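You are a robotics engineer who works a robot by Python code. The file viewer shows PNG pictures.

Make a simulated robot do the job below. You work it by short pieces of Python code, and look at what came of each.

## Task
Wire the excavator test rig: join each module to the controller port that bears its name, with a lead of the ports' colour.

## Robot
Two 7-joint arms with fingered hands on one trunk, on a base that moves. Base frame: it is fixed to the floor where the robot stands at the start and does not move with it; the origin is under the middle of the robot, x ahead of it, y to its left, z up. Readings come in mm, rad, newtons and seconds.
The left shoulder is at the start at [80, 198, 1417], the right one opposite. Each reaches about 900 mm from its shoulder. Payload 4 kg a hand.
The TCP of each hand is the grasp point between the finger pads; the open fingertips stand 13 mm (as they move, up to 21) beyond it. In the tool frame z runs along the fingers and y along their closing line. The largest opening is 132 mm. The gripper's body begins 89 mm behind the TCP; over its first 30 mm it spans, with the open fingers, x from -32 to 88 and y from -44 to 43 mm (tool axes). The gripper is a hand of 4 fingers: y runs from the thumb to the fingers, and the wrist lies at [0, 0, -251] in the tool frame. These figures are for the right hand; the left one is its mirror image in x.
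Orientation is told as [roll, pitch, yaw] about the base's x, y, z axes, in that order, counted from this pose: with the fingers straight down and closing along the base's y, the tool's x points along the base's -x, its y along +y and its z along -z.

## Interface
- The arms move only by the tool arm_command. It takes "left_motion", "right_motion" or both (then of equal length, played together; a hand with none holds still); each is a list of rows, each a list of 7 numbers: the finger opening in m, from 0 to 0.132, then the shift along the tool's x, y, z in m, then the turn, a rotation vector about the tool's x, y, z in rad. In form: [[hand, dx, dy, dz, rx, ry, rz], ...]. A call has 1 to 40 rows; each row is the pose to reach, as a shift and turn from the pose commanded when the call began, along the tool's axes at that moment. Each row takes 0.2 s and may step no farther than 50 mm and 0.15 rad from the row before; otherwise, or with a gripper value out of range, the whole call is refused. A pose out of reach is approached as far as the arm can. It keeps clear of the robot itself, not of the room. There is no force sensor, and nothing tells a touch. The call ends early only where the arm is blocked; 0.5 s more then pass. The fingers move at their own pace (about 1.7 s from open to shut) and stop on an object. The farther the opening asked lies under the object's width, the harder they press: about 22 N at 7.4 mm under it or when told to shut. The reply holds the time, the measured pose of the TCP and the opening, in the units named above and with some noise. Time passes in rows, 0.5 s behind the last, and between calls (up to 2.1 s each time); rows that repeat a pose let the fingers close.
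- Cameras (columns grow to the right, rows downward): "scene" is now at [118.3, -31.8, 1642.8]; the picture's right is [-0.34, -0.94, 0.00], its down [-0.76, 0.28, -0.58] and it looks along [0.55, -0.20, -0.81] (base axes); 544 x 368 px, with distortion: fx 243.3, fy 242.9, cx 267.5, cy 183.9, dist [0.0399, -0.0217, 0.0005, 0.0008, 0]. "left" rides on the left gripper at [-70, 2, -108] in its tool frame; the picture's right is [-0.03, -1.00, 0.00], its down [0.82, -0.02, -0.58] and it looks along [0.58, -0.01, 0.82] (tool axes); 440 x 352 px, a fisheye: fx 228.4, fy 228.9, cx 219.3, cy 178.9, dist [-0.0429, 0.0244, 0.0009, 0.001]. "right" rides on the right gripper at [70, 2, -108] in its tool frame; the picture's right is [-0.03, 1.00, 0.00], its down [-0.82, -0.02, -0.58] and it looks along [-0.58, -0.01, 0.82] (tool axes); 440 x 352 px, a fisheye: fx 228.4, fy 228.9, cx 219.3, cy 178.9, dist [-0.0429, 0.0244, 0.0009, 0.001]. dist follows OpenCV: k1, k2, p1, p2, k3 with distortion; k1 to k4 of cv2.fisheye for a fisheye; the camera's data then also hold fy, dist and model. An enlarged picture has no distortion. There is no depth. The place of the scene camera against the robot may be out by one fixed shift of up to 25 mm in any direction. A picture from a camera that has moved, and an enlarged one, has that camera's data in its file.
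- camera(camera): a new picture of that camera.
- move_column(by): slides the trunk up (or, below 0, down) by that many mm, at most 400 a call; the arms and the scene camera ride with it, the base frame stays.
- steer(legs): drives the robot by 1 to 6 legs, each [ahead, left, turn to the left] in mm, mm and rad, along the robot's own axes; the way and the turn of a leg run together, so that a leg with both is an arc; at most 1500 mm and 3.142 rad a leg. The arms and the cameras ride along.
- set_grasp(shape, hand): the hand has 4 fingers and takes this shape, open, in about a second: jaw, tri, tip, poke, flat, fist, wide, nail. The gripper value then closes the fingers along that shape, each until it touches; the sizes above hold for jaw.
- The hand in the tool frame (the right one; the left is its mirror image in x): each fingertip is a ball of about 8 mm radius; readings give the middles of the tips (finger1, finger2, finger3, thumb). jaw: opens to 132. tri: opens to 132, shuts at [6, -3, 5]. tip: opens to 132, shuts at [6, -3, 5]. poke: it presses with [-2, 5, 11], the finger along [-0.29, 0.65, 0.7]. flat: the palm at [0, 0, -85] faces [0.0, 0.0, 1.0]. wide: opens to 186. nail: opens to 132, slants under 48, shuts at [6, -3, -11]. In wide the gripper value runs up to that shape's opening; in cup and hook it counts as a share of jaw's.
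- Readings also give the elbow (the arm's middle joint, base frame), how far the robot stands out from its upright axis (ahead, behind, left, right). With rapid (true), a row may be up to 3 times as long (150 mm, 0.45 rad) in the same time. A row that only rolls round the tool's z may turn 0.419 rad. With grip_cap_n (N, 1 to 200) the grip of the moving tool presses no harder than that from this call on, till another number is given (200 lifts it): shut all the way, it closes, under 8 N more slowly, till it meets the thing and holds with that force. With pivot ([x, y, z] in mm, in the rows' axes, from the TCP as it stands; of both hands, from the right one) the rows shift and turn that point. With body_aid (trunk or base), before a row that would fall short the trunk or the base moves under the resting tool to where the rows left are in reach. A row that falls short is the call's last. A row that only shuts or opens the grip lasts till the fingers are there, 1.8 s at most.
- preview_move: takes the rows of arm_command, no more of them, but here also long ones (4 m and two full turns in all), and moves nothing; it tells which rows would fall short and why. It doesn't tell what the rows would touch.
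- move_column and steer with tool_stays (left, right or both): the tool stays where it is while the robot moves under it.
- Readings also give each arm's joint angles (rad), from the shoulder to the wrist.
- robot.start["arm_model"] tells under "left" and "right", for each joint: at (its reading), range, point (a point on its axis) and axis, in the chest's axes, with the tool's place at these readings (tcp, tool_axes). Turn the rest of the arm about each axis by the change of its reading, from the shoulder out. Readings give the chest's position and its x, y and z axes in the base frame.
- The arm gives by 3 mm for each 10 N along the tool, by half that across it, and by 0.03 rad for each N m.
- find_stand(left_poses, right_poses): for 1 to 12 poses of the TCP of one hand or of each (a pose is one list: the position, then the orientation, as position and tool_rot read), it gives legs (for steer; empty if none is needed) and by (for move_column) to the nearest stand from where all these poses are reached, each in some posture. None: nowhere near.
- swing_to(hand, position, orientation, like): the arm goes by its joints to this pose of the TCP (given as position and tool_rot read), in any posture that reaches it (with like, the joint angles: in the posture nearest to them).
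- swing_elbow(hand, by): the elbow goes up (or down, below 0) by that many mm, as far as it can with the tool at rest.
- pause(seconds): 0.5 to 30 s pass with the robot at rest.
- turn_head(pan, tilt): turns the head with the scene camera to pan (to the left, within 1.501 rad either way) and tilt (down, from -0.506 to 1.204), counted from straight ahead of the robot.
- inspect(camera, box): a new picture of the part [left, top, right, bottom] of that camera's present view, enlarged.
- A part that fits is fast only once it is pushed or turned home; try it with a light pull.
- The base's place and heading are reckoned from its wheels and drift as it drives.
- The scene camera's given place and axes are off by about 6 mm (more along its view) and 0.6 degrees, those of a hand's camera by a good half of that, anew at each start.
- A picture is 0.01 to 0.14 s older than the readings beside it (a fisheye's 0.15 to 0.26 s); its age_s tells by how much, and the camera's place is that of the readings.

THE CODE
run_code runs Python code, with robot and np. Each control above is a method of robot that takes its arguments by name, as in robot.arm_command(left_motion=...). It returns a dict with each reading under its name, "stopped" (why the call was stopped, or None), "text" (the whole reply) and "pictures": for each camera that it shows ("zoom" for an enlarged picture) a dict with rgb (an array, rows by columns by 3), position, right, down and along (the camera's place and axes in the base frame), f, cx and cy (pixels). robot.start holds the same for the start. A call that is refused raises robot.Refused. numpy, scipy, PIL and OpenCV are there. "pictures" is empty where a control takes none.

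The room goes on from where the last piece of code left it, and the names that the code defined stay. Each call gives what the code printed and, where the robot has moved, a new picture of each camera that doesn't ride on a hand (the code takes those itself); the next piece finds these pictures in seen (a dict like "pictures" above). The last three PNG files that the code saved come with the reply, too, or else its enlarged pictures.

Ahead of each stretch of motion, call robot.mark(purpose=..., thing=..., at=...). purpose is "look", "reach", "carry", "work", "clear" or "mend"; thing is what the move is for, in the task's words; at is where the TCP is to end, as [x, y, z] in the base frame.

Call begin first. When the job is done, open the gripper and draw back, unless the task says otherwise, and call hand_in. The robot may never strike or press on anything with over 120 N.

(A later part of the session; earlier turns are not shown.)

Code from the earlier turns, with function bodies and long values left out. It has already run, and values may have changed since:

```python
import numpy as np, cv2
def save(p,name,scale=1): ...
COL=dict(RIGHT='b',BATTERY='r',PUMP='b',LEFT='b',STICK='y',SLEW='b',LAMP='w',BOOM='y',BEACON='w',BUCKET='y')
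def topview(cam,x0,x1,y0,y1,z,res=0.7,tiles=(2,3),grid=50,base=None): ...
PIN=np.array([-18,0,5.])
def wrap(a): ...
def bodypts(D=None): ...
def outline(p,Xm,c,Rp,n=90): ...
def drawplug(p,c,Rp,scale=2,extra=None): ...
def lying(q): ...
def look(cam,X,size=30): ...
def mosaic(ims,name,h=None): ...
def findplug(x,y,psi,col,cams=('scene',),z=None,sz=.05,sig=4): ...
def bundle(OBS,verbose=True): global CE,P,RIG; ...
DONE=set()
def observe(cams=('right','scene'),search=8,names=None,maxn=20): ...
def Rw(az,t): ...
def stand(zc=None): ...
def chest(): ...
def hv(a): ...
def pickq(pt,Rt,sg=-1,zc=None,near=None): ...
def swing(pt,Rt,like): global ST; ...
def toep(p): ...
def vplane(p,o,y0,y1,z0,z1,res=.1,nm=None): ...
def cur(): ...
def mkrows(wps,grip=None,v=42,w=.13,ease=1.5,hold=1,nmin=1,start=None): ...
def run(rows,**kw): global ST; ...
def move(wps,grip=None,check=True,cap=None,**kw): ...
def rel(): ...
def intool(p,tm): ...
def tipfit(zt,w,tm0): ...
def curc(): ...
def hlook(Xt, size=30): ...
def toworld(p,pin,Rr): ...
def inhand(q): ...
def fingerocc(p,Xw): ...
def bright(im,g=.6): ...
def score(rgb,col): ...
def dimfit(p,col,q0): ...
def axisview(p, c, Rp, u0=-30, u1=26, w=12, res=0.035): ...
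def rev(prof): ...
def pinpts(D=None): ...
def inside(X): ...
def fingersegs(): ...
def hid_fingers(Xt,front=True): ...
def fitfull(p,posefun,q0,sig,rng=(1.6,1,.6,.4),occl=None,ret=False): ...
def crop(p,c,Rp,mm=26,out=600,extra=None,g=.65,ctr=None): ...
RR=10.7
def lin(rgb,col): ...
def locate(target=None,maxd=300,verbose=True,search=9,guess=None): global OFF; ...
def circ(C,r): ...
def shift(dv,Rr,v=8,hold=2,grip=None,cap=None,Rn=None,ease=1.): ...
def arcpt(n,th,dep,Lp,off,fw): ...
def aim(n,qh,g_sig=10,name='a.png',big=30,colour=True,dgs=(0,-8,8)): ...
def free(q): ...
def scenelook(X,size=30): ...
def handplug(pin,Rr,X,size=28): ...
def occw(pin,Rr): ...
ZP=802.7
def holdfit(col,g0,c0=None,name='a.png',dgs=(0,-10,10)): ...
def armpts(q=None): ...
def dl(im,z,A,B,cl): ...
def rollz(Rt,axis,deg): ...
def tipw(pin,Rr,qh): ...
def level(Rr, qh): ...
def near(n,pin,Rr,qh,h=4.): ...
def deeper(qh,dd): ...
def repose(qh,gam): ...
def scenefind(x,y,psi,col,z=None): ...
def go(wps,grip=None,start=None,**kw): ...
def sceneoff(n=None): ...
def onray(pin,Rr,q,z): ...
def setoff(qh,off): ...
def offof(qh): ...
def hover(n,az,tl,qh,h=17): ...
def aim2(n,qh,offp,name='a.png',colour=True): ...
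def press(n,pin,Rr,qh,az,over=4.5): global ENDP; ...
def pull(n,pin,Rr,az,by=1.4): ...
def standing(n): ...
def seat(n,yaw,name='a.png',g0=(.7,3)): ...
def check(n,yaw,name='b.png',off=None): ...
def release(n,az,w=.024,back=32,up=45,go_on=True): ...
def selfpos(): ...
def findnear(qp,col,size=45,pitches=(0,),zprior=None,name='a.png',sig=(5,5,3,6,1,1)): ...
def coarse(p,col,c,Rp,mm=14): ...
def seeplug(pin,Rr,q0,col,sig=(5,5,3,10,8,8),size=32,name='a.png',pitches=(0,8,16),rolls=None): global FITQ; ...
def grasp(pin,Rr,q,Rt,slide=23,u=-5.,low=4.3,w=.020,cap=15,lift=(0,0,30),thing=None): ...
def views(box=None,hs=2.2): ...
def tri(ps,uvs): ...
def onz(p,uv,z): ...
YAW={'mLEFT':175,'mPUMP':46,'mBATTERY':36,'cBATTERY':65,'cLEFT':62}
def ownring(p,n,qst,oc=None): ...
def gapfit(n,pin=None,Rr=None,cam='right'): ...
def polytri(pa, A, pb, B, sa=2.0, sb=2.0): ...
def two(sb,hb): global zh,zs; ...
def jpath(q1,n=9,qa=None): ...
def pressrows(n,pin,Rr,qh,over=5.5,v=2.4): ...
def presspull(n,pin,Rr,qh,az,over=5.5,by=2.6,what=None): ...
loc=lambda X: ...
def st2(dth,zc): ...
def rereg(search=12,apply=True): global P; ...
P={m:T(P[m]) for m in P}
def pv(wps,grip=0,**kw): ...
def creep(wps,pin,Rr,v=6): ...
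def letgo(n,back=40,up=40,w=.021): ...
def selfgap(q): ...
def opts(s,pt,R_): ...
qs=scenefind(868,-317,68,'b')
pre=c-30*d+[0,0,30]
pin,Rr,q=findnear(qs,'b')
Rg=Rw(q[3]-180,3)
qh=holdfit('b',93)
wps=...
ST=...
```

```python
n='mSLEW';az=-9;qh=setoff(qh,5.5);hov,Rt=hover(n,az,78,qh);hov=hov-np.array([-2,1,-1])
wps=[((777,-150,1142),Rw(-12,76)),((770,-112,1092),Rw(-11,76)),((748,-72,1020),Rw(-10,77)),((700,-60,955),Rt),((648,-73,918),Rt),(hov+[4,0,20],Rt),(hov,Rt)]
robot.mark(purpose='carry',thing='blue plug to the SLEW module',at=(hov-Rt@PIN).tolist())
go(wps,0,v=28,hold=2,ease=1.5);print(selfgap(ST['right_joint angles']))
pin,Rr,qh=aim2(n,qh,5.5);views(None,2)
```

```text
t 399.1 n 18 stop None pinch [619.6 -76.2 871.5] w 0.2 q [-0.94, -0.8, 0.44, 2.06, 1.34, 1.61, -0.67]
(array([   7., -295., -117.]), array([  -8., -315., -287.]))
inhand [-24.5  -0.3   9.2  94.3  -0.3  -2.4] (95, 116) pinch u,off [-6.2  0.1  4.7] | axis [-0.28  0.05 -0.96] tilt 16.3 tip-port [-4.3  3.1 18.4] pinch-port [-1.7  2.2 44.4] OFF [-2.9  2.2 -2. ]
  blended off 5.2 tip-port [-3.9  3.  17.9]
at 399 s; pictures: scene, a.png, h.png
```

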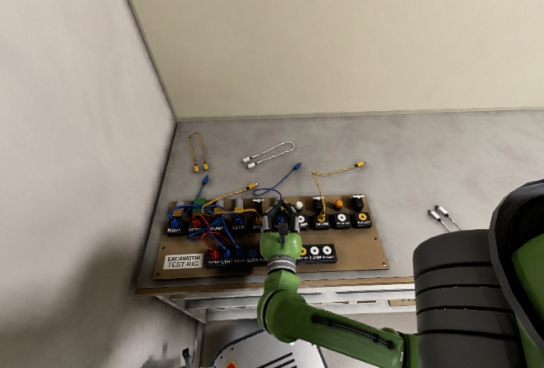

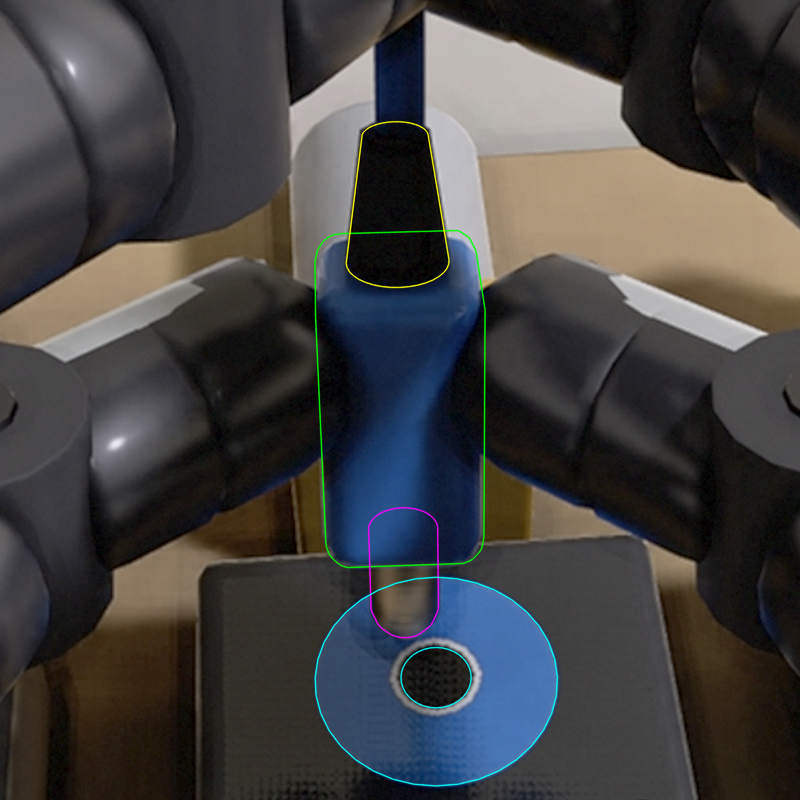

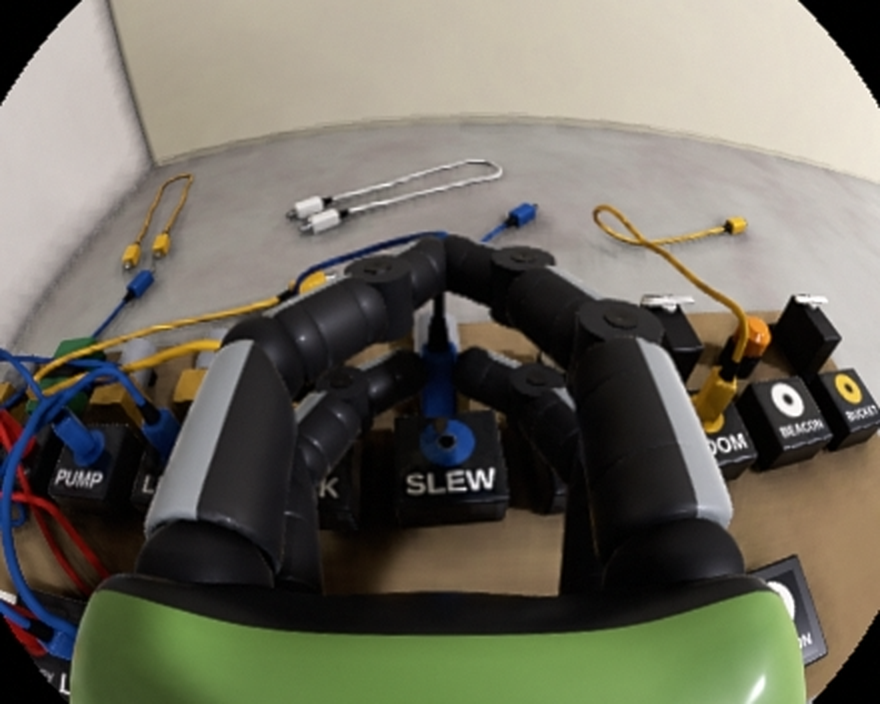

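```python
near(n,pin,Rr,qh)
pin,Rr,qh=aim2(n,qh,5.2,colour=False)
```

```text
t 400.6 n 6 stop None pinch [623.1 -79.9 858.5] w 0.2 q [-0.91, -0.79, 0.42, 2.03, 1.36, 1.56, -0.62]
inhand [-23.9  -0.3   8.3  94.2  -0.3  -0.8] (100, 113) pinch u,off [-5.6  0.2  3.7] | axis [-0.27  0.04 -0.96] tilt 16.0 tip-port [ 0.8 -0.1  4.6] pinch-port [ 4.1 -0.8 29.8] OFF [-3.2  1.6 -2.8]
  blended off 4.7 tip-port [ 1.6 -0.2  3.7]
at 401 s; pictures: scene, a.png
```

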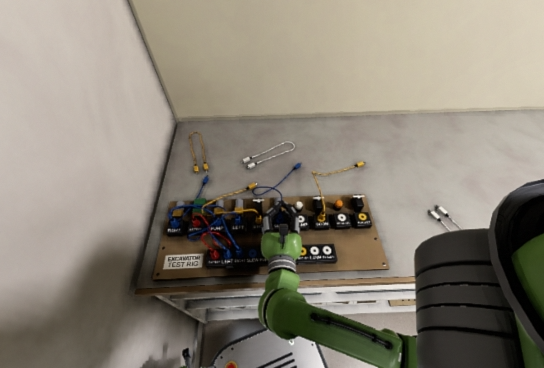

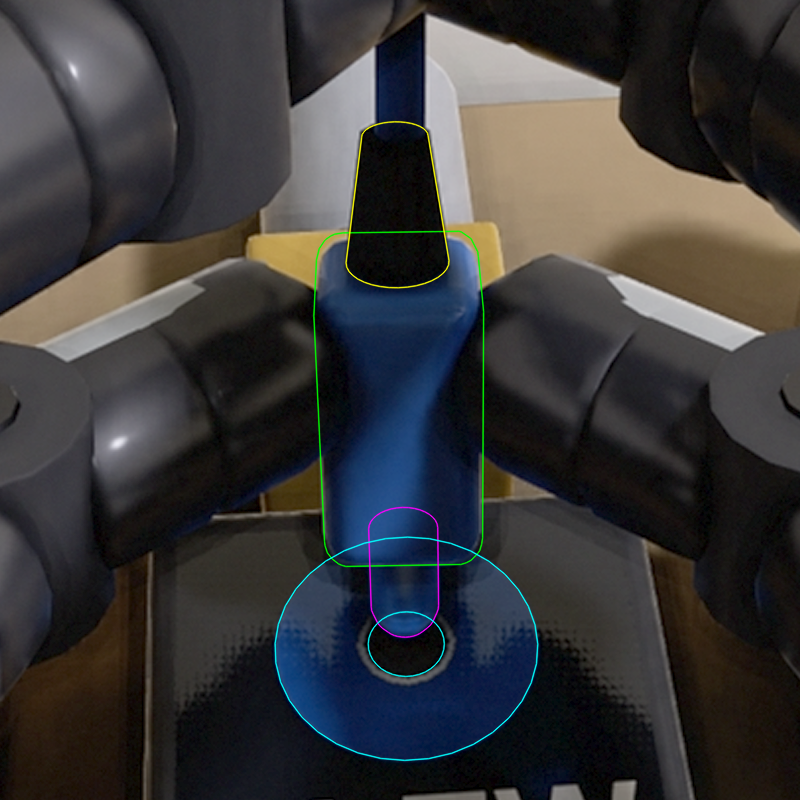

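```python
g,pin,Rr=presspull(n,pin,Rr,qh,az,what='blue plug into the SLEW module port')
```

```text
t 403.1 n 12 stop None pinch [615.8 -78.5 848.2] w 0.2 q [-0.96, -0.78, 0.4, 2.0, 1.31, 1.6, -0.59]
seat gap 1.38 [-9.7 -0.5  5.4] (74, 100) pinch-port [-3.2  1.2 19.7]
short of command [1.5 0.7 6. ] [[17.2, 5.4, 5.7], [-18.2, 9.8, 4.2], [-17.6, -9.7, 4.0], [19.0, 0.3, 3.3]]
t 404.5 n 6 stop None pinch [616.5 -77.5 849.8] w 0.2 q [-0.96, -0.79, 0.41, 2.02, 1.32, 1.61, -0.6]
seat gap 1.49 [-10.2   1.2   5.6] (72, 101) pinch-port [-3.3  0.2 21.2]
pull mm 1.1 hand rose 1.5
at 405 s; pictures: scene, b.png
```

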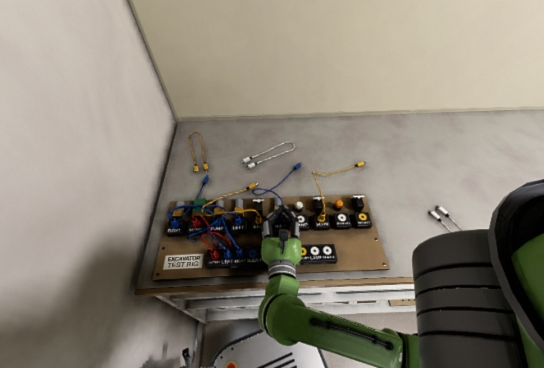

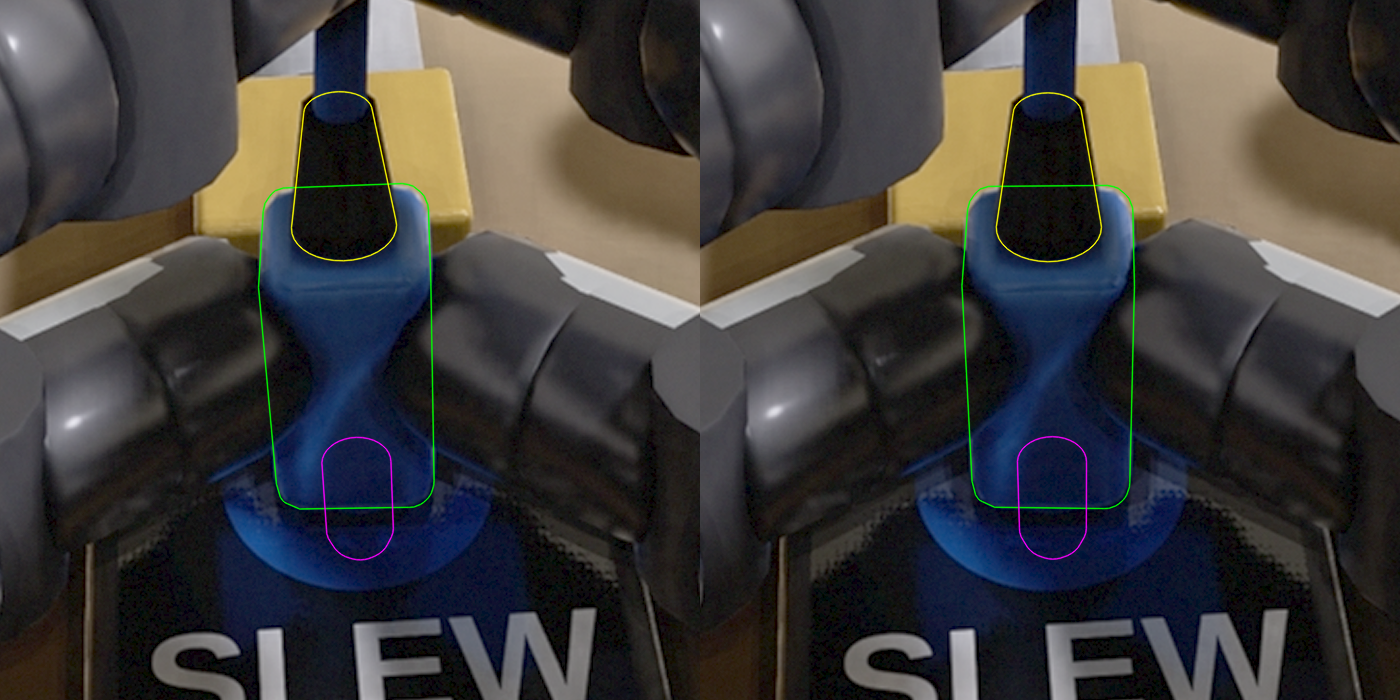

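```python
def regrip(n,az,h=17.,fw=-.5):
    run([[.019,0,0,0,0,0,0]]*2);pin,Rr=locate(n,verbose=False);i0=gapfit(n,pin,Rr);print((pin-P[n]).round(1))
    tg=P[n]+[0,0,h]+fw*hv(az)
    rows=mkrows([(tg,Rr)],grip=.019,v=4,hold=1,start=(pin,Rr),ease=0);rows+=[[0.]+rows[-1][1:]]*2;run(rows,grip_cap_n=22)
    pin,Rr=locate(n,verbose=False);i1=gapfit(n,pin,Rr);print((pin-P[n]).round(1),ST['right_fingertips']);save(np.hstack([i0,i1]),'a.png');return pin,Rr
robot.mark(purpose='work',thing='blue plug into the SLEW module port',at=(P[n]+[0,0,16]-Rr@PIN).tolist())
pin,Rr=regrip(n,az)
```

```text
t 405.7 n 2 stop None pinch [614.6 -79.  853. ] w 18.1 q [-0.96, -0.79, 0.41, 2.02, 1.32, 1.61, -0.61]
mSLEW right gap 1.43 [-8.4  0.7  2.3] (105, 142) ring pts 91 elev 53 dist 164
[-4.6  0.  23.7]
t 407.7 n 5 stop None pinch [618.3 -76.2 845.6] w 0.1 q [-0.94, -0.78, 0.4, 2.0, 1.33, 1.58, -0.59]
mSLEW right gap 2.13 [-8.8  0.2 -1.2] (74, 102) ring pts 58 elev 53 dist 156
[-1.   0.3 16.6] [[17.8, 8.0, 6.2], [-18.2, 11.0, 4.7], [-18.0, -11.2, 4.4], [18.4, -3.9, 5.2]]
at 408 s; pictures: scene, a.png
```

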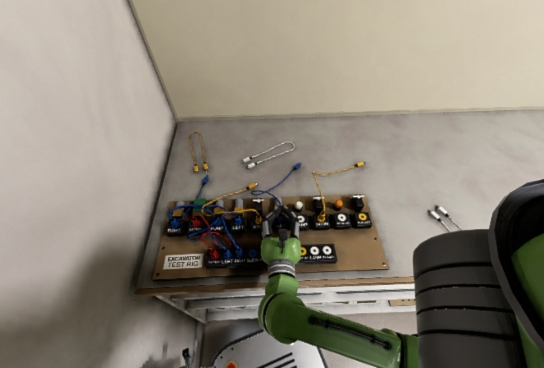

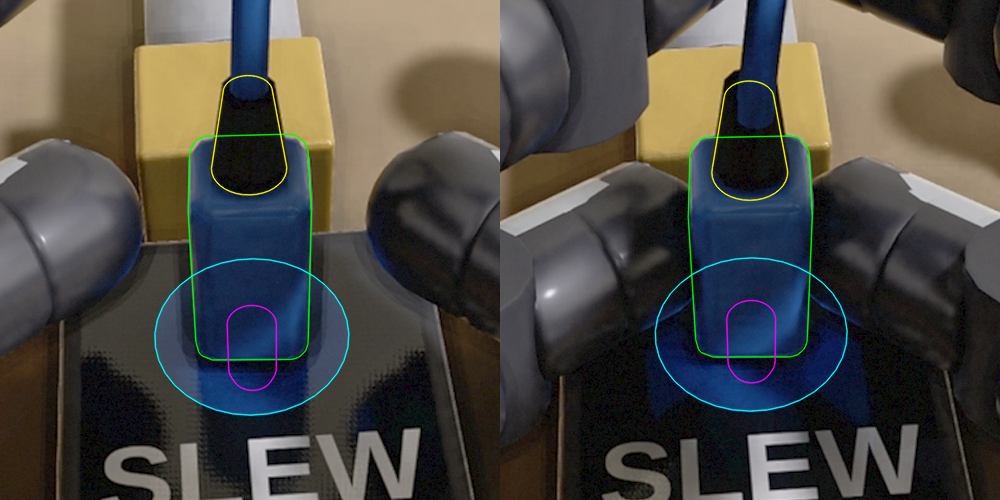

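```python
def fixedcrop(n,pin,Rr,stq):return crop(handplug(pin,Rr,P[n]+[0,0,13],28),*standing(n)(stq),out=600,g=.5,extra=[circ(P[n],RR)])
stq=[1.0,-8.5,.7,2.5];p_a=pin.copy();ims=[fixedcrop(n,pin,Rr,stq)]
shift([0,0,-4.5],Rr,v=2.3,ease=0);pin,Rr=locate(n,verbose=False);print('pressed',(pin-p_a).round(2));ims.append(fixedcrop(n,pin,Rr,stq))
shift([0,0,6.4],Rr,v=2.3,ease=0);pin,Rr=locate(n,verbose=False);print('pulled',(pin-p_a).round(2));ims.append(fixedcrop(n,pin,Rr,stq));save(np.hstack(ims),'a.png')
```

```text
t 408.9 n 4 stop None pinch [619.3 -78.4 844.3] w 0.1 q [-0.94, -0.78, 0.4, 2.0, 1.33, 1.58, -0.58]
pressed [-0.12  0.18 -1.51]
t 410.0 n 5 stop None pinch [619.4 -78.3 844.8] w 0.1 q [-0.94, -0.78, 0.4, 2.0, 1.34, 1.58, -0.59]
pulled [ 0.45 -0.16 -0.51]
at 410 s; pictures: scene, a.png
```

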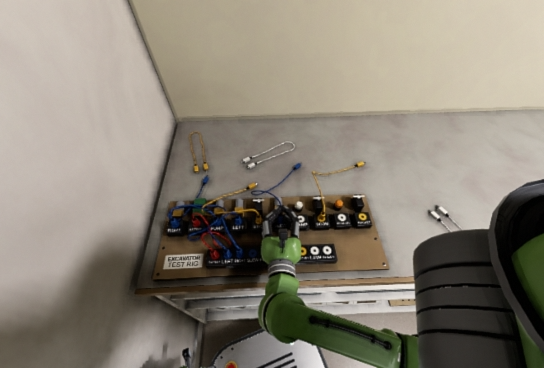

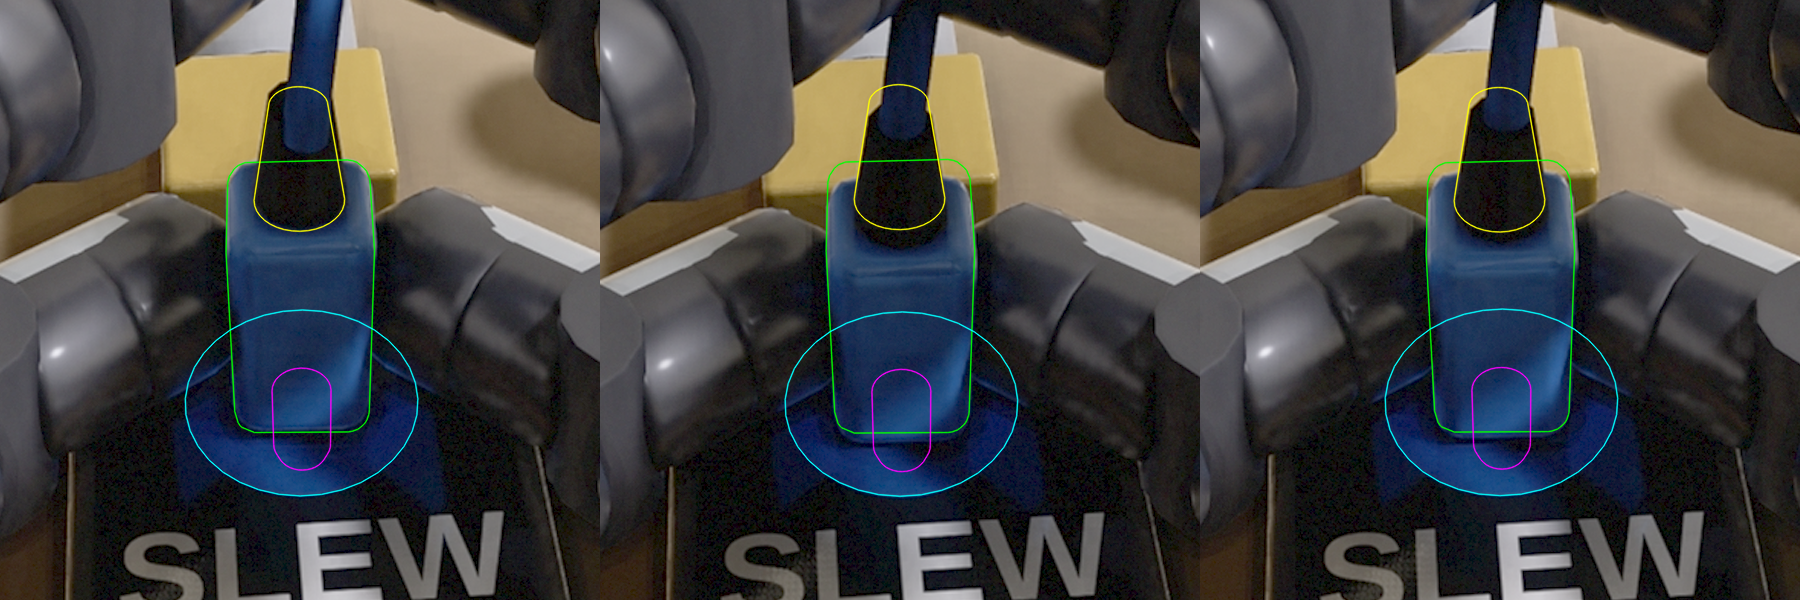

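```python
robot.mark(purpose='clear',thing='plug in the SLEW module port',at=(P[n]+[-30,0,70]).tolist())
run([[.021,0,0,0,0,0,0]]*2);pin,Rr=locate(n,verbose=False);i0=gapfit(n,pin,Rr);i1=fixedcrop(n,pin,Rr,stq)
YAW.update(mSTICK=72,mBOOM=-33)
ims=[cv2.resize(i1,(500,500)),i0]+[gapfit(m,cam='scene') for m in('mBOOM','mSTICK','mLEFT','cRIGHT','cLEFT','mRIGHT')]
save(np.vstack([np.hstack(ims[:4]),np.hstack(ims[4:])]),'a.png')
```

```text
t 411.2 n 2 stop None pinch [618.7 -79.  846.3] w 21.1 q [-0.93, -0.78, 0.4, 2.0, 1.34, 1.58, -0.59]
mSLEW right gap 0.72 [-8.6  0.3  0.8] (110, 140) ring pts 85 elev 53 dist 157
mBOOM scene gap -1.94 [-35.9   3.4   5.5] (105, 141) ring pts 92 elev 60 dist 715
mSTICK scene gap 0.30 [70.3 -2.9  0.5] (95, 136) ring pts 39 elev 63 dist 696
mLEFT scene gap 0.62 [174.   -0.7  -0.7] (115, 131) ring pts 87 elev 62 dist 700
cRIGHT scene gap 1.67 [62.7 -1.6  2.7] (125, 132) ring pts 79 elev 70 dist 662
cLEFT scene gap 1.03 [61.8 -1.   0.5] (122, 131) ring pts 72 elev 69 dist 666
mRIGHT scene gap 1.29 [1.2 1.1 1.9] (119, 131) ring pts 82 elev 57 dist 738
at 411 s; pictures: scene, a.png
```

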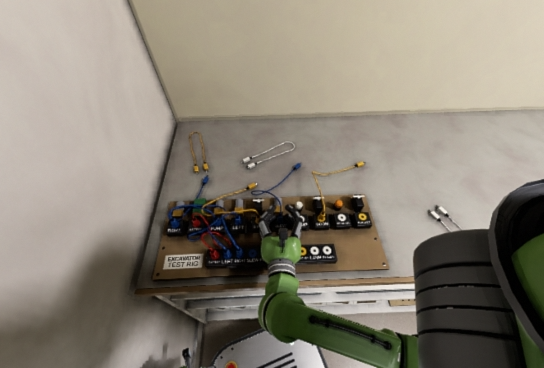

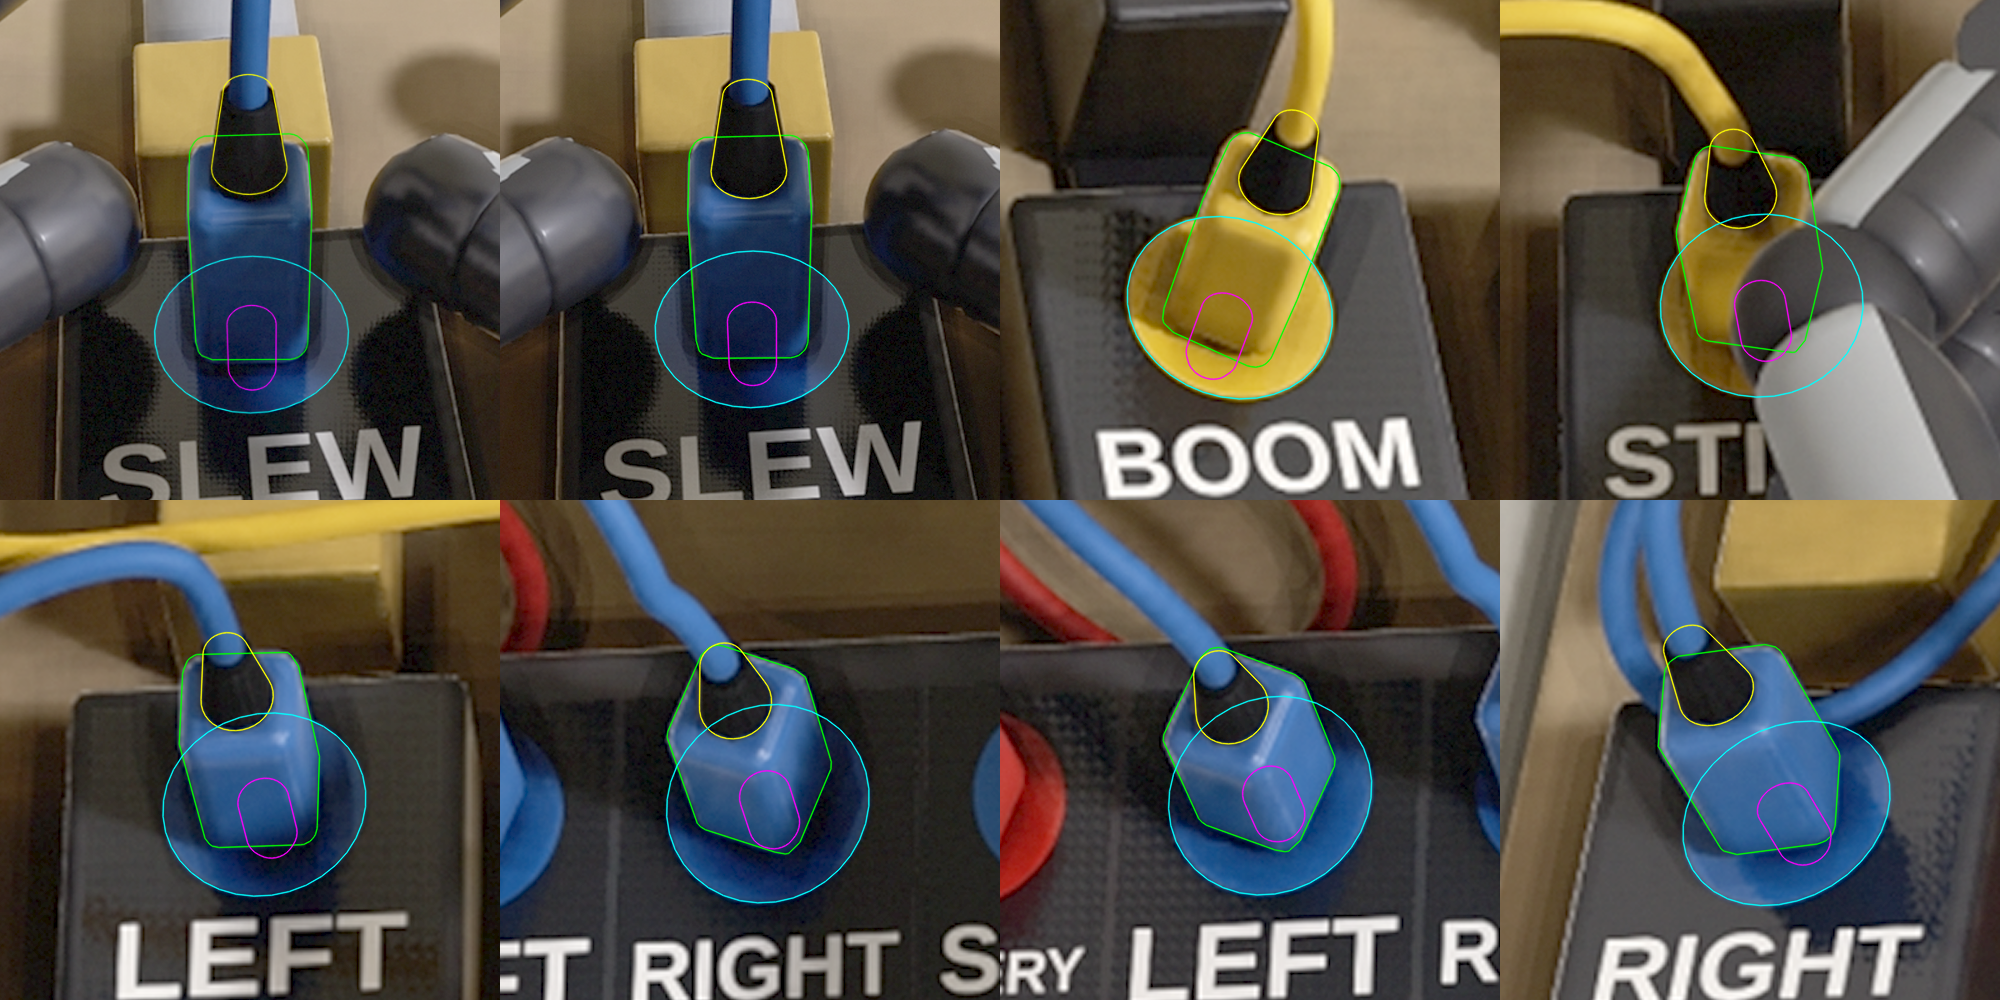

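```python
DONE.add(n);p,Rc_=cur();zt=Rc_[:,2];e=p-zt*30+[0,0,52]
run(mkrows([(p-zt*20+[0,0,5],Rc_),(e,Rc_)],grip=.020,v=26,hold=0,ease=1))
topview('scene',600,980,-460,220,ZP,0.48,(2,3))[0].save('t.png')
qs=scenefind(847,-16,112,'w');qs2=scenefind(877,-1,112,'w');c,Rp=free(qs);d=Rp[:,0];Rg=Rw(qs[3]-180,3);pre=c-30*d+[0,0,30];print(((qs2[:3]-c)@Rp).round(1));print(opts(stand(),pre,Rg))
```

```text
t 412.4 n 4 stop None pinch [591.5 -74.2 903.5] w 19.8 q [-1.11, -0.86, 0.51, 2.13, 1.21, 1.85, -0.83]
scene plug [847.4 -16.2 802.7 114.1  -0.5  -0.4] (147, 172)
scene plug [875.9  -1.4 802.7 113.8  -0.8  -0.9] (125, 157)
[  1.9 -32.   -0.3]
0.58 [-0.0, 0.6, 0.5, 0.6, 2.3, 2.2, -1.0] y-194,-188           0.53 [-0.0, 0.7, 0.3, 0.8, 0.8, -2.3, -2.5] y-194,-188
at 412 s; pictures: scene, t.png
```

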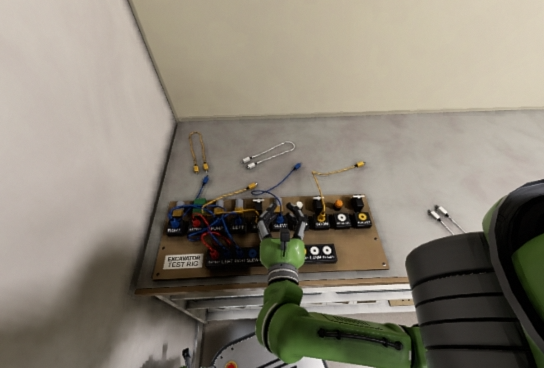

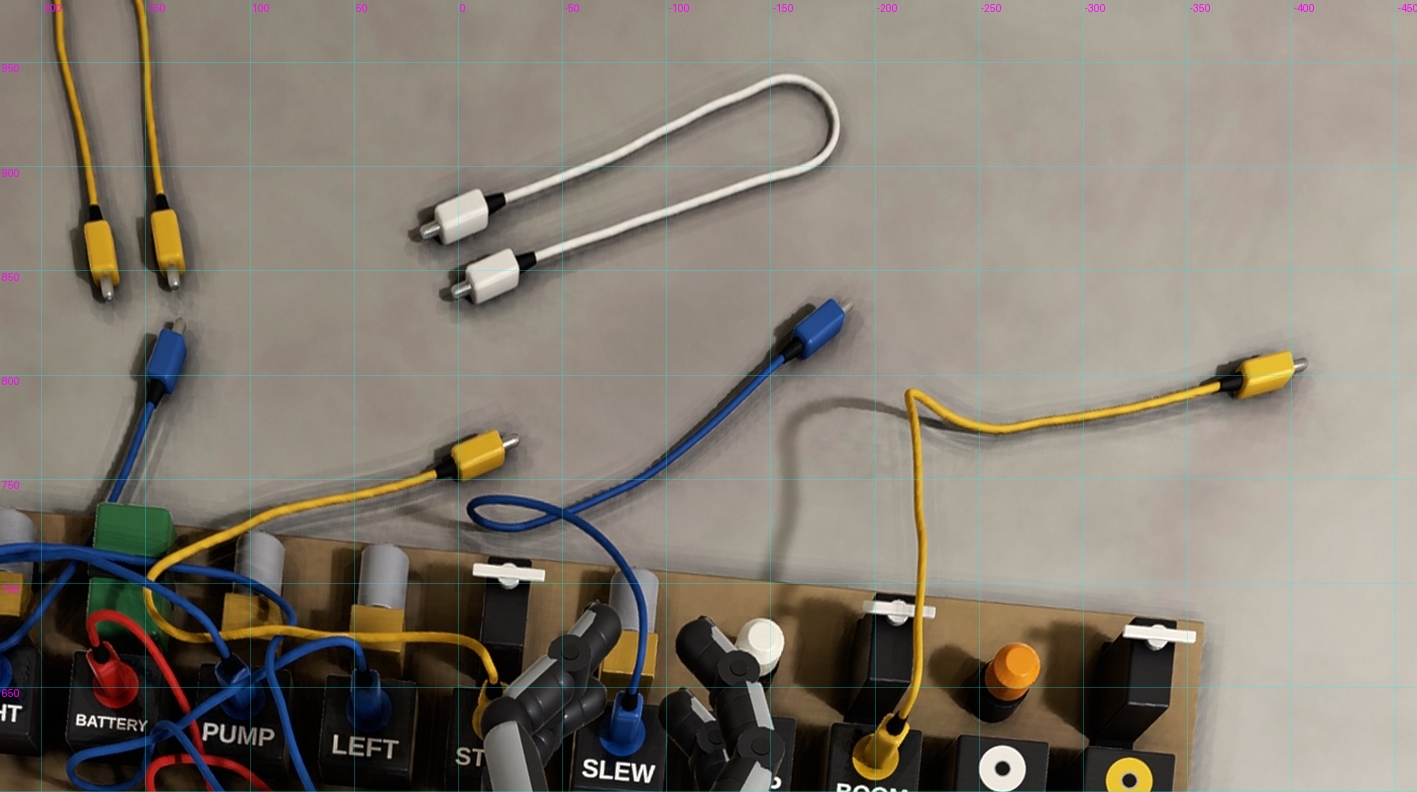

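```python
import inspect as _i
print(cur())
print({k:np.round(v,1) for k,v in P.items()})
print(YAW)
print(DONE)
```

```text
(array([591.52, -74.16, 903.46]), array([[ 0.21, -0.15,  0.97],
       [-0.02, -0.99, -0.15],
       [ 0.98,  0.01, -0.21]]))
{'mRIGHT': array([642.7, 215.7, 828.7]), 'mBATTERY': array([637.2, 157.5, 828.7]), 'mPUMP': array([631.7,  99.3, 828.7]), 'mLEFT': array([626.2,  41.1, 828.7]), 'mSTICK': array([620.6, -17. , 828.7]), 'mSLEW': array([615.1, -75.2, 828.7]), 'mLAMP': array([ 609.6, -133.4,  828.7]), 'mBOOM': array([ 604. , -191.6,  828.7]), 'mBEACON': array([ 598.5, -249.8,  828.7]), 'mBUCKET': array([ 593. , -308. ,  828.7]), 'cBATTERY': array([539.3, 107.2, 829. ]), 'cLEFT': array([536.2,  75.1, 829. ]), 'cRIGHT': array([533.2,  43. , 829. ]), 'cSLEW': array([530.1,  10.9, 829. ]), 'cPUMP': array([527.1, -21.2, 829. ]), 'cBOOM': array([524. , -53.3, 829. ]), 'cSTICK': array([521. , -85.4, 829. ]), 'cBUCKET': array([ 517.9, -117.5,  829. ]), 'cLAMP': array([ 514.9, -149.6,  829. ]), 'cBEACON': array([ 511.8, -181.7,  829. ])}
{'mLEFT': 175, 'mPUMP': 46, 'mBATTERY': 36, 'cBATTERY': 65, 'cLEFT': 62, 'mRIGHT': 3, 'cRIGHT': 64, 'mSTICK': 72, 'mBOOM': -33, 'mSLEW': -9}
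{'mSTICK', 'mSLEW', 'cBATTERY', 'cLEFT', 'mLEFT', 'mRIGHT', 'mBATTERY', 'mPUMP', 'cRIGHT', 'mBOOM'}
at 412 s; pictures: none, as the robot has not moved
```

```python
print(PIN)
topview('scene',480,980,-650,300,803)[0].save('a.png')
```

```text
[-18.   0.   5.]
at 412 s; pictures: a.png
```

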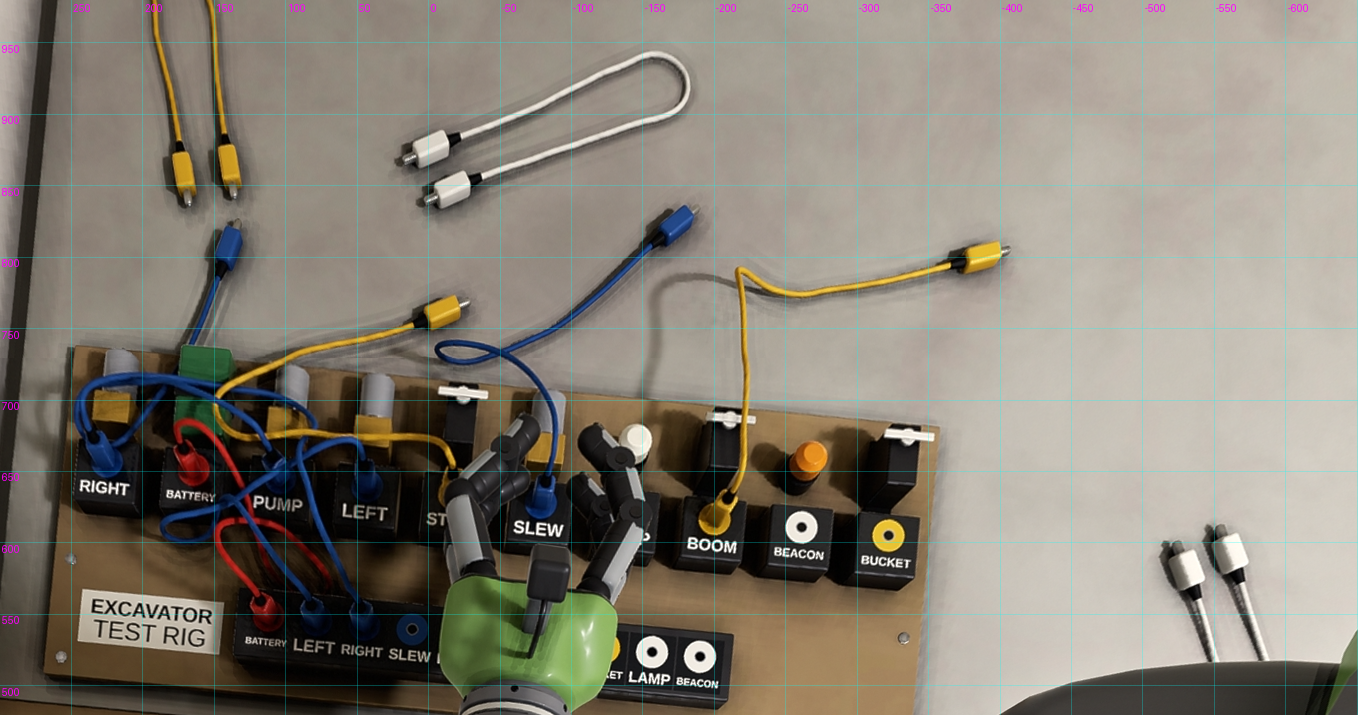

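```python
qs=scenefind(847.4,-16.2,114,'white')
c,Rp=free(qs);d=Rp[:,0];Rg=Rw(qs[3]-180,3);pre=c-30*d+[0,0,30]
wps=[([605,-74,965],Rw(-16,68)),([740,-62,975],Rw(-42,35)),(pre+[-8,0,55],Rw(qs[3]-180+3,6)),(pre,Rg)]
pv(wps,.02)
print(opts(stand(),pre,Rg))
for az in(-9,-13,-18):
    print(az,opts(stand(),P['mLAMP']+[0,0,17],Rw(az,78)))
for pt,az,t in [([850,-60,1000],-45,50),([830,-150,1175],-30,78),([815,-245,1150],-30,78),([815,-245,1150],-20,78),([720,-170,1000],-15,78)]:
    print(pt,az,t,opts(stand(),np.array(pt,float),Rw(az,t)))
```

```text
Traceback (most recent call last):
  File "code210", line 2, in <module>
    qs=scenefind(847.4,-16.2,114,'white')
  File "code75", line 4, in scenefind
    q=fitplug([p],col,free,[x,y,z,psi,0,0],[4,4,.05,10,.5,.5])[0];o=fitfull(p,free,q,[2,2,.05,5,.5,.5],rng=(2,1.3,.8,.5))
      ~~~~~~~^^^^^^^^^^^^^^^^^^^^^^^^^^^^^^^^^^^^^^^^^^^^^^^^^
  File "code36", line 6, in score
    s={'r':f[...,0]-np.maximum(f[...,1],f[...,2]),'b':f[...,2]-f[...,0],'y':f[...,0]-f[...,2]}[col]
      ~~~~~~~~~~~~~~~~~~~~~~~~~~~~~~~~~~~~~~~~~~~~~~~~~~~~~~~~~~~~~~~~~~~~~~~~~~~~~~~~~~~~~~~~^^^^^
KeyError: 'white'
at 412 s; pictures: 1834_zoom.png
```

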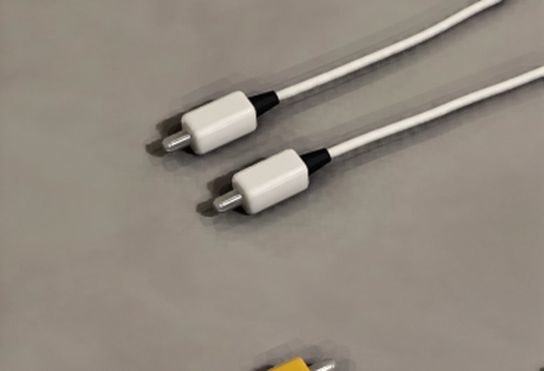

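```python
print(COL)
qs=scenefind(847.4,-16.2,114,'w')
c,Rp=free(qs);d=Rp[:,0];Rg=Rw(qs[3]-180,3);pre=c-30*d+[0,0,30]
wps=[([605,-74,965],Rw(-16,68)),([740,-62,975],Rw(-42,35)),(pre+[-8,0,55],Rw(qs[3]-180+3,6)),(pre,Rg)]
pv(wps,.02)
print(opts(stand(),pre,Rg))
for az in(-9,-13,-18):
    print(az,opts(stand(),P['mLAMP']+[0,0,17],Rw(az,78)))
for pt,az,t in [([850,-60,1000],-45,50),([830,-150,1175],-30,78),([815,-245,1150],-30,78),([815,-245,1150],-20,78),([720,-170,1000],-15,78)]:
    print(pt,az,t,opts(stand(),np.array(pt,float),Rw(az,t)))
```

```text
{'RIGHT': 'b', 'BATTERY': 'r', 'PUMP': 'b', 'LEFT': 'b', 'STICK': 'y', 'SLEW': 'b', 'LAMP': 'w', 'BOOM': 'y', 'BEACON': 'w', 'BUCKET': 'y'}
scene plug [847.4 -16.2 802.7 114.   -0.4  -0.5] (144, 172)
16 every row is in reach
0.58 [-0.0, 0.6, 0.5, 0.6, 2.3, 2.2, -1.0] y-194,-188           0.53 [-0.0, 0.7, 0.3, 0.8, 0.8, -2.3, -2.5] y-194,-188          
-9 0.27 [-0.8, -0.9, 0.3, 2.2, 1.4, 1.4, -0.5] y-288,-335          0.17 [-0.8, -0.9, 0.3, 2.2, -1.0, -1.4, -2.8] y-288,-335        
-13 0.36 [-0.8, -0.8, 0.2, 2.2, 1.4, 1.5, -0.5] y-283,-331          0.21 [-0.8, -0.8, 0.2, 2.2, -0.9, -1.5, -2.8] y-283,-331        
-18 0.33 [-0.9, -0.6, 0.0, 2.2, 1.3, 1.7, -0.6] y-273,-321          0.31 [-0.9, -0.8, 0.4, 2.0, -0.8, -1.7, -2.7] y-292,-320        
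[850, -60, 1000] -45 50 0.64 [-0.3, 0.2, 1.0, 0.9, 1.5, 2.2, -1.4] y-183,-126           0.11 [-0.3, 0.1, 1.5, 0.2, -0.2, -2.0, -2.9] y-189,-134         
[830, -150, 1175] -30 78 0.78 [-0.3, 0.2, 0.7, 1.8, 1.6, 1.9, -1.8] y-189,-149           0.50 [-0.3, 0.3, 0.5, 1.9, -0.4, -1.9, 2.5] y-184,-145          
[815, -245, 1150] -30 78 0.72 [-0.0, -0.1, 0.9, 1.8, 1.9, 1.7, -1.8] y-197,-197          0.60 [-0.0, -0.0, 0.8, 1.9, -0.2, -1.7, 2.4] y-197,-196         
[815, -245, 1150] -20 78 0.62 [0.1, -0.2, 0.9, 1.9, 2.2, 1.7, -1.9] y-194,-211           0.62 [0.1, -0.2, 0.9, 1.9, 0.1, -1.7, 2.3] y-194,-211           
[720, -170, 1000] -15 78 0.39 [-0.2, -0.8, 0.7, 2.2, 2.0, 1.2, -1.2] y-222,-215          0.39 [-0.2, -0.8, 0.7, 2.2, -0.5, -1.2, 2.6] y-222,-215
at 412 s; pictures: scene, 1836_zoom.png
```

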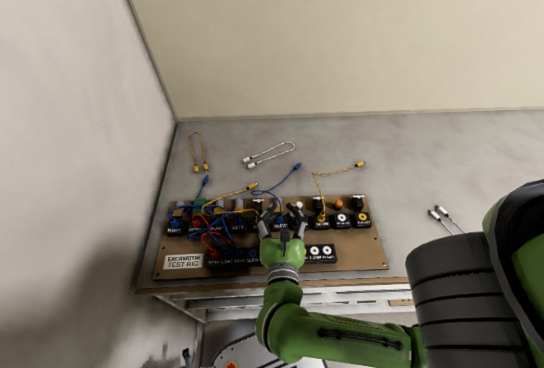

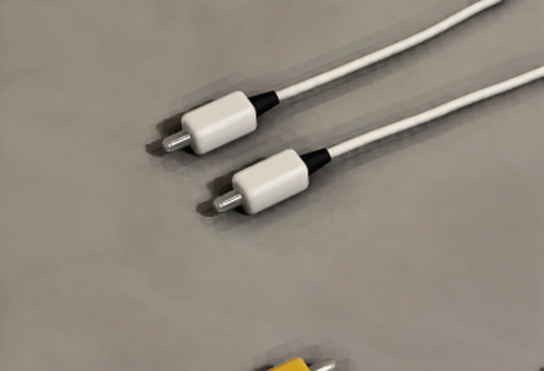

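```python
robot.mark(purpose='reach',thing='white lead for LAMP, first plug',at=(c-5*d+[0,0,4]-Rg@PIN).tolist())
go(wps,.020)
pin,Rr,q=findnear(qs,'w');print(q.round(1),pin.round(1),(q[:3]-qs[:3]).round(1))
views(None)
```

```text
t 416.6 n 16 stop None pinch [856.5 -46.5 833.9] w 19.7 q [-0.03, 0.64, 0.39, 0.84, 2.2, 2.37, -1.08]
plug [846.1 -18.4 805.2 113.8   2.1  -0.2] (133, 150)
height over plug: by size 30.0, by reading 30.6
[846.  -18.1 804.8 113.8   2.1  -0.2] [858.3 -45.8 835.2] [-1.4 -2.   2.2]
at 417 s; pictures: scene, a.png, h.png
```

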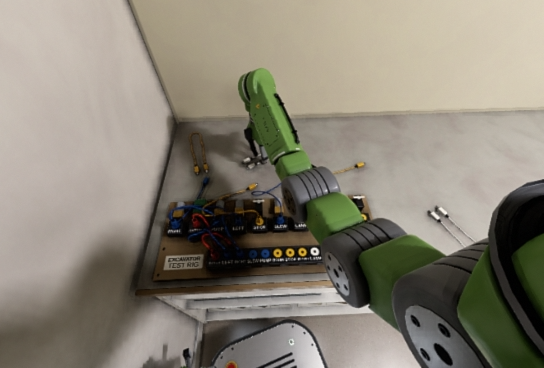

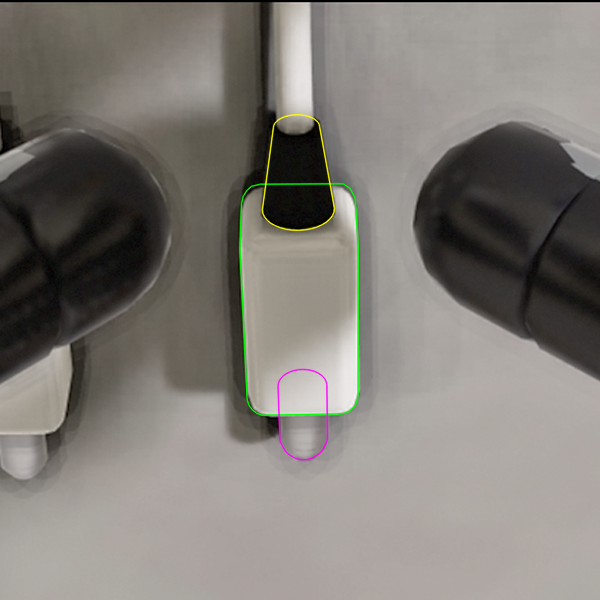

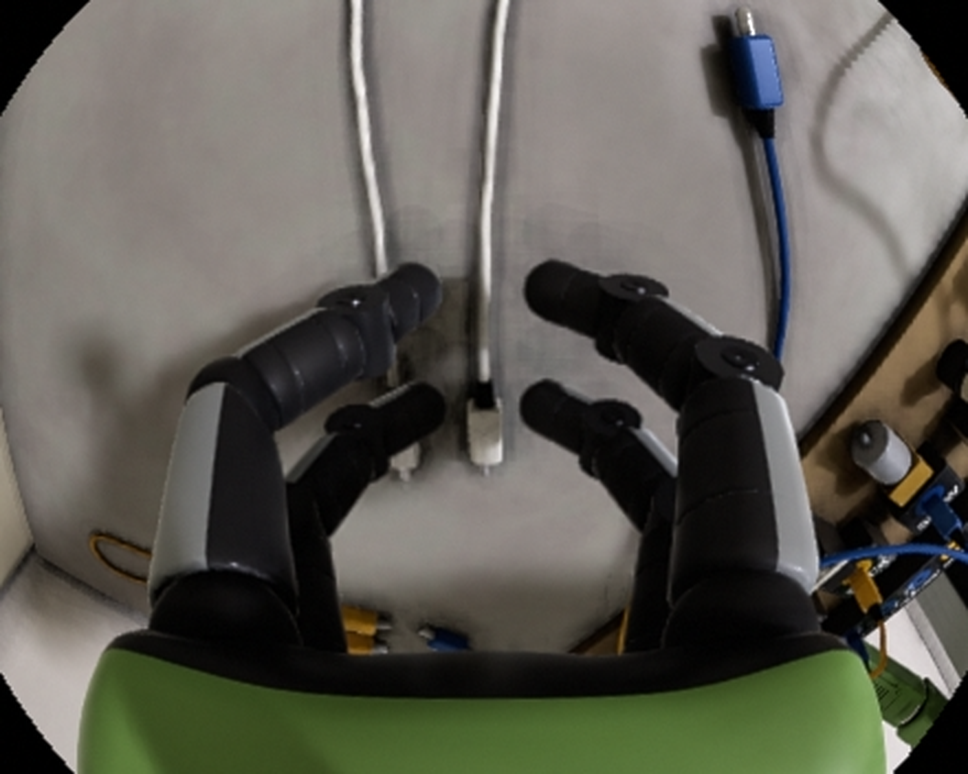

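```python
q[4]=0
tg=grasp(pin,Rr,q,Rw(q[3]-180,3),slide=23,thing='white lead for LAMP, first plug')
qh=holdfit('w',88)
views(None)
```

```text
t 419.7 n 9 stop None pinch [848.8 -20.  808.6] w 0.0 q [-0.08, 0.63, 0.33, 0.87, 2.26, 2.28, -0.97]
short [2.7 3.4 0.8] [[17.7, 4.9, 4.3], [-17.8, 11.3, 4.3], [-18.0, -11.2, 5.5], [17.9, -3.5, 4.3]]
t 421.0 n 6 stop None pinch [846.5 -20.6 836.9] w 0.0 q [-0.08, 0.61, 0.41, 0.86, 2.18, 2.4, -1.05]
[[17.7, 4.9, 4.3], [-17.8, 11.3, 4.3], [-18.0, -11.2, 5.5], [17.9, -3.5, 4.3]]
inhand [-22.2   0.   11.1  90.9  -0.4   1.1] (98, 116) pinch u,off [-4.1  0.1  6.1]
at 421 s; pictures: scene, a.png, h.png
```

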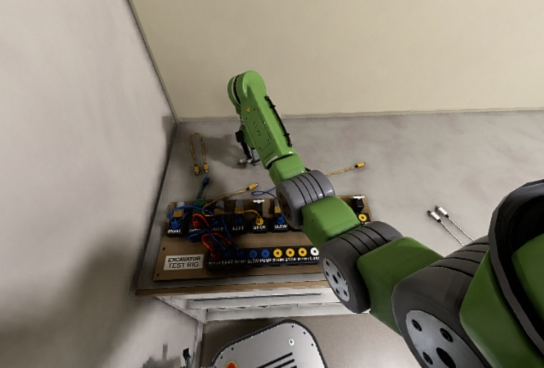

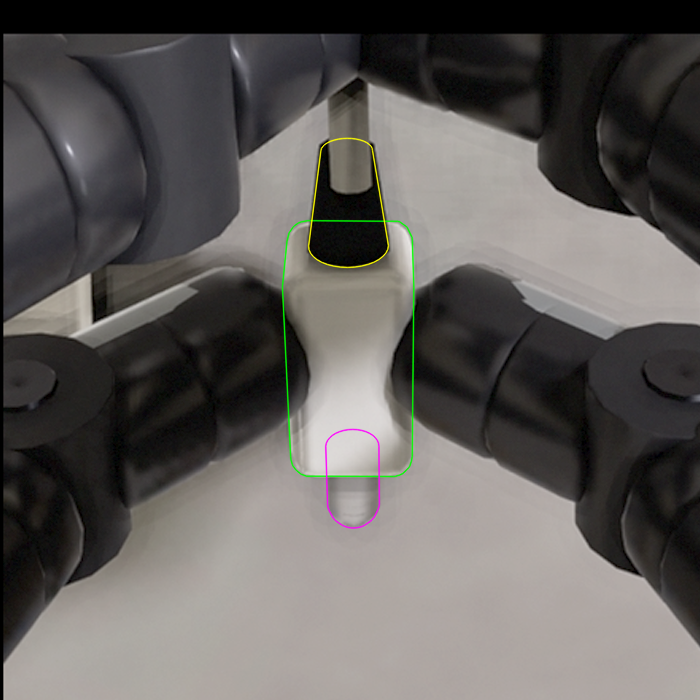

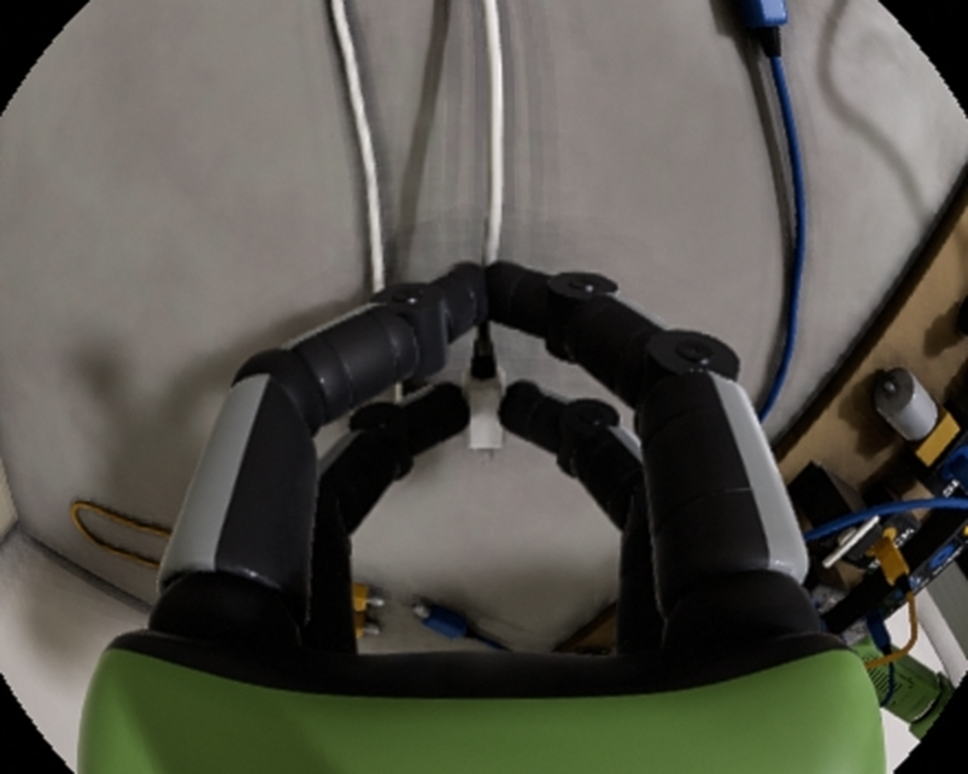

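```python
p,Rc_=cur()
wps=[([858,-45,940],Rw(-58,22)),([858,-60,1060],Rw(-45,52)),([852,-90,1160],Rw(-33,74)),([846,-170,1180],Rw(-28,78)),([842,-266,1170],Rw(-25,78))]
robot.mark(purpose='carry',thing='white lead for LAMP, first plug',at=(P['mLAMP']+[0,0,17]-Rw(-12,78)@PIN).tolist())
if pv(wps,0,v=30,w=.11):
    go(wps,0,v=30,w=.11,hold=3)
    print(ST['right_fingertips'])
    views([220,60,460,240])
```

```text
22 every row is in reach
t 425.9 n 24 stop None pinch [ 842.6 -265.6 1171.2] w 0.0 q [0.13, -0.19, 1.16, 1.65, 2.15, 1.58, -1.78]
[[17.7, 4.9, 4.3], [-17.8, 11.3, 4.3], [-18.0, -11.2, 5.5], [17.9, -3.5, 4.3]]
at 428 s; pictures: scene, z.png, h.png
```

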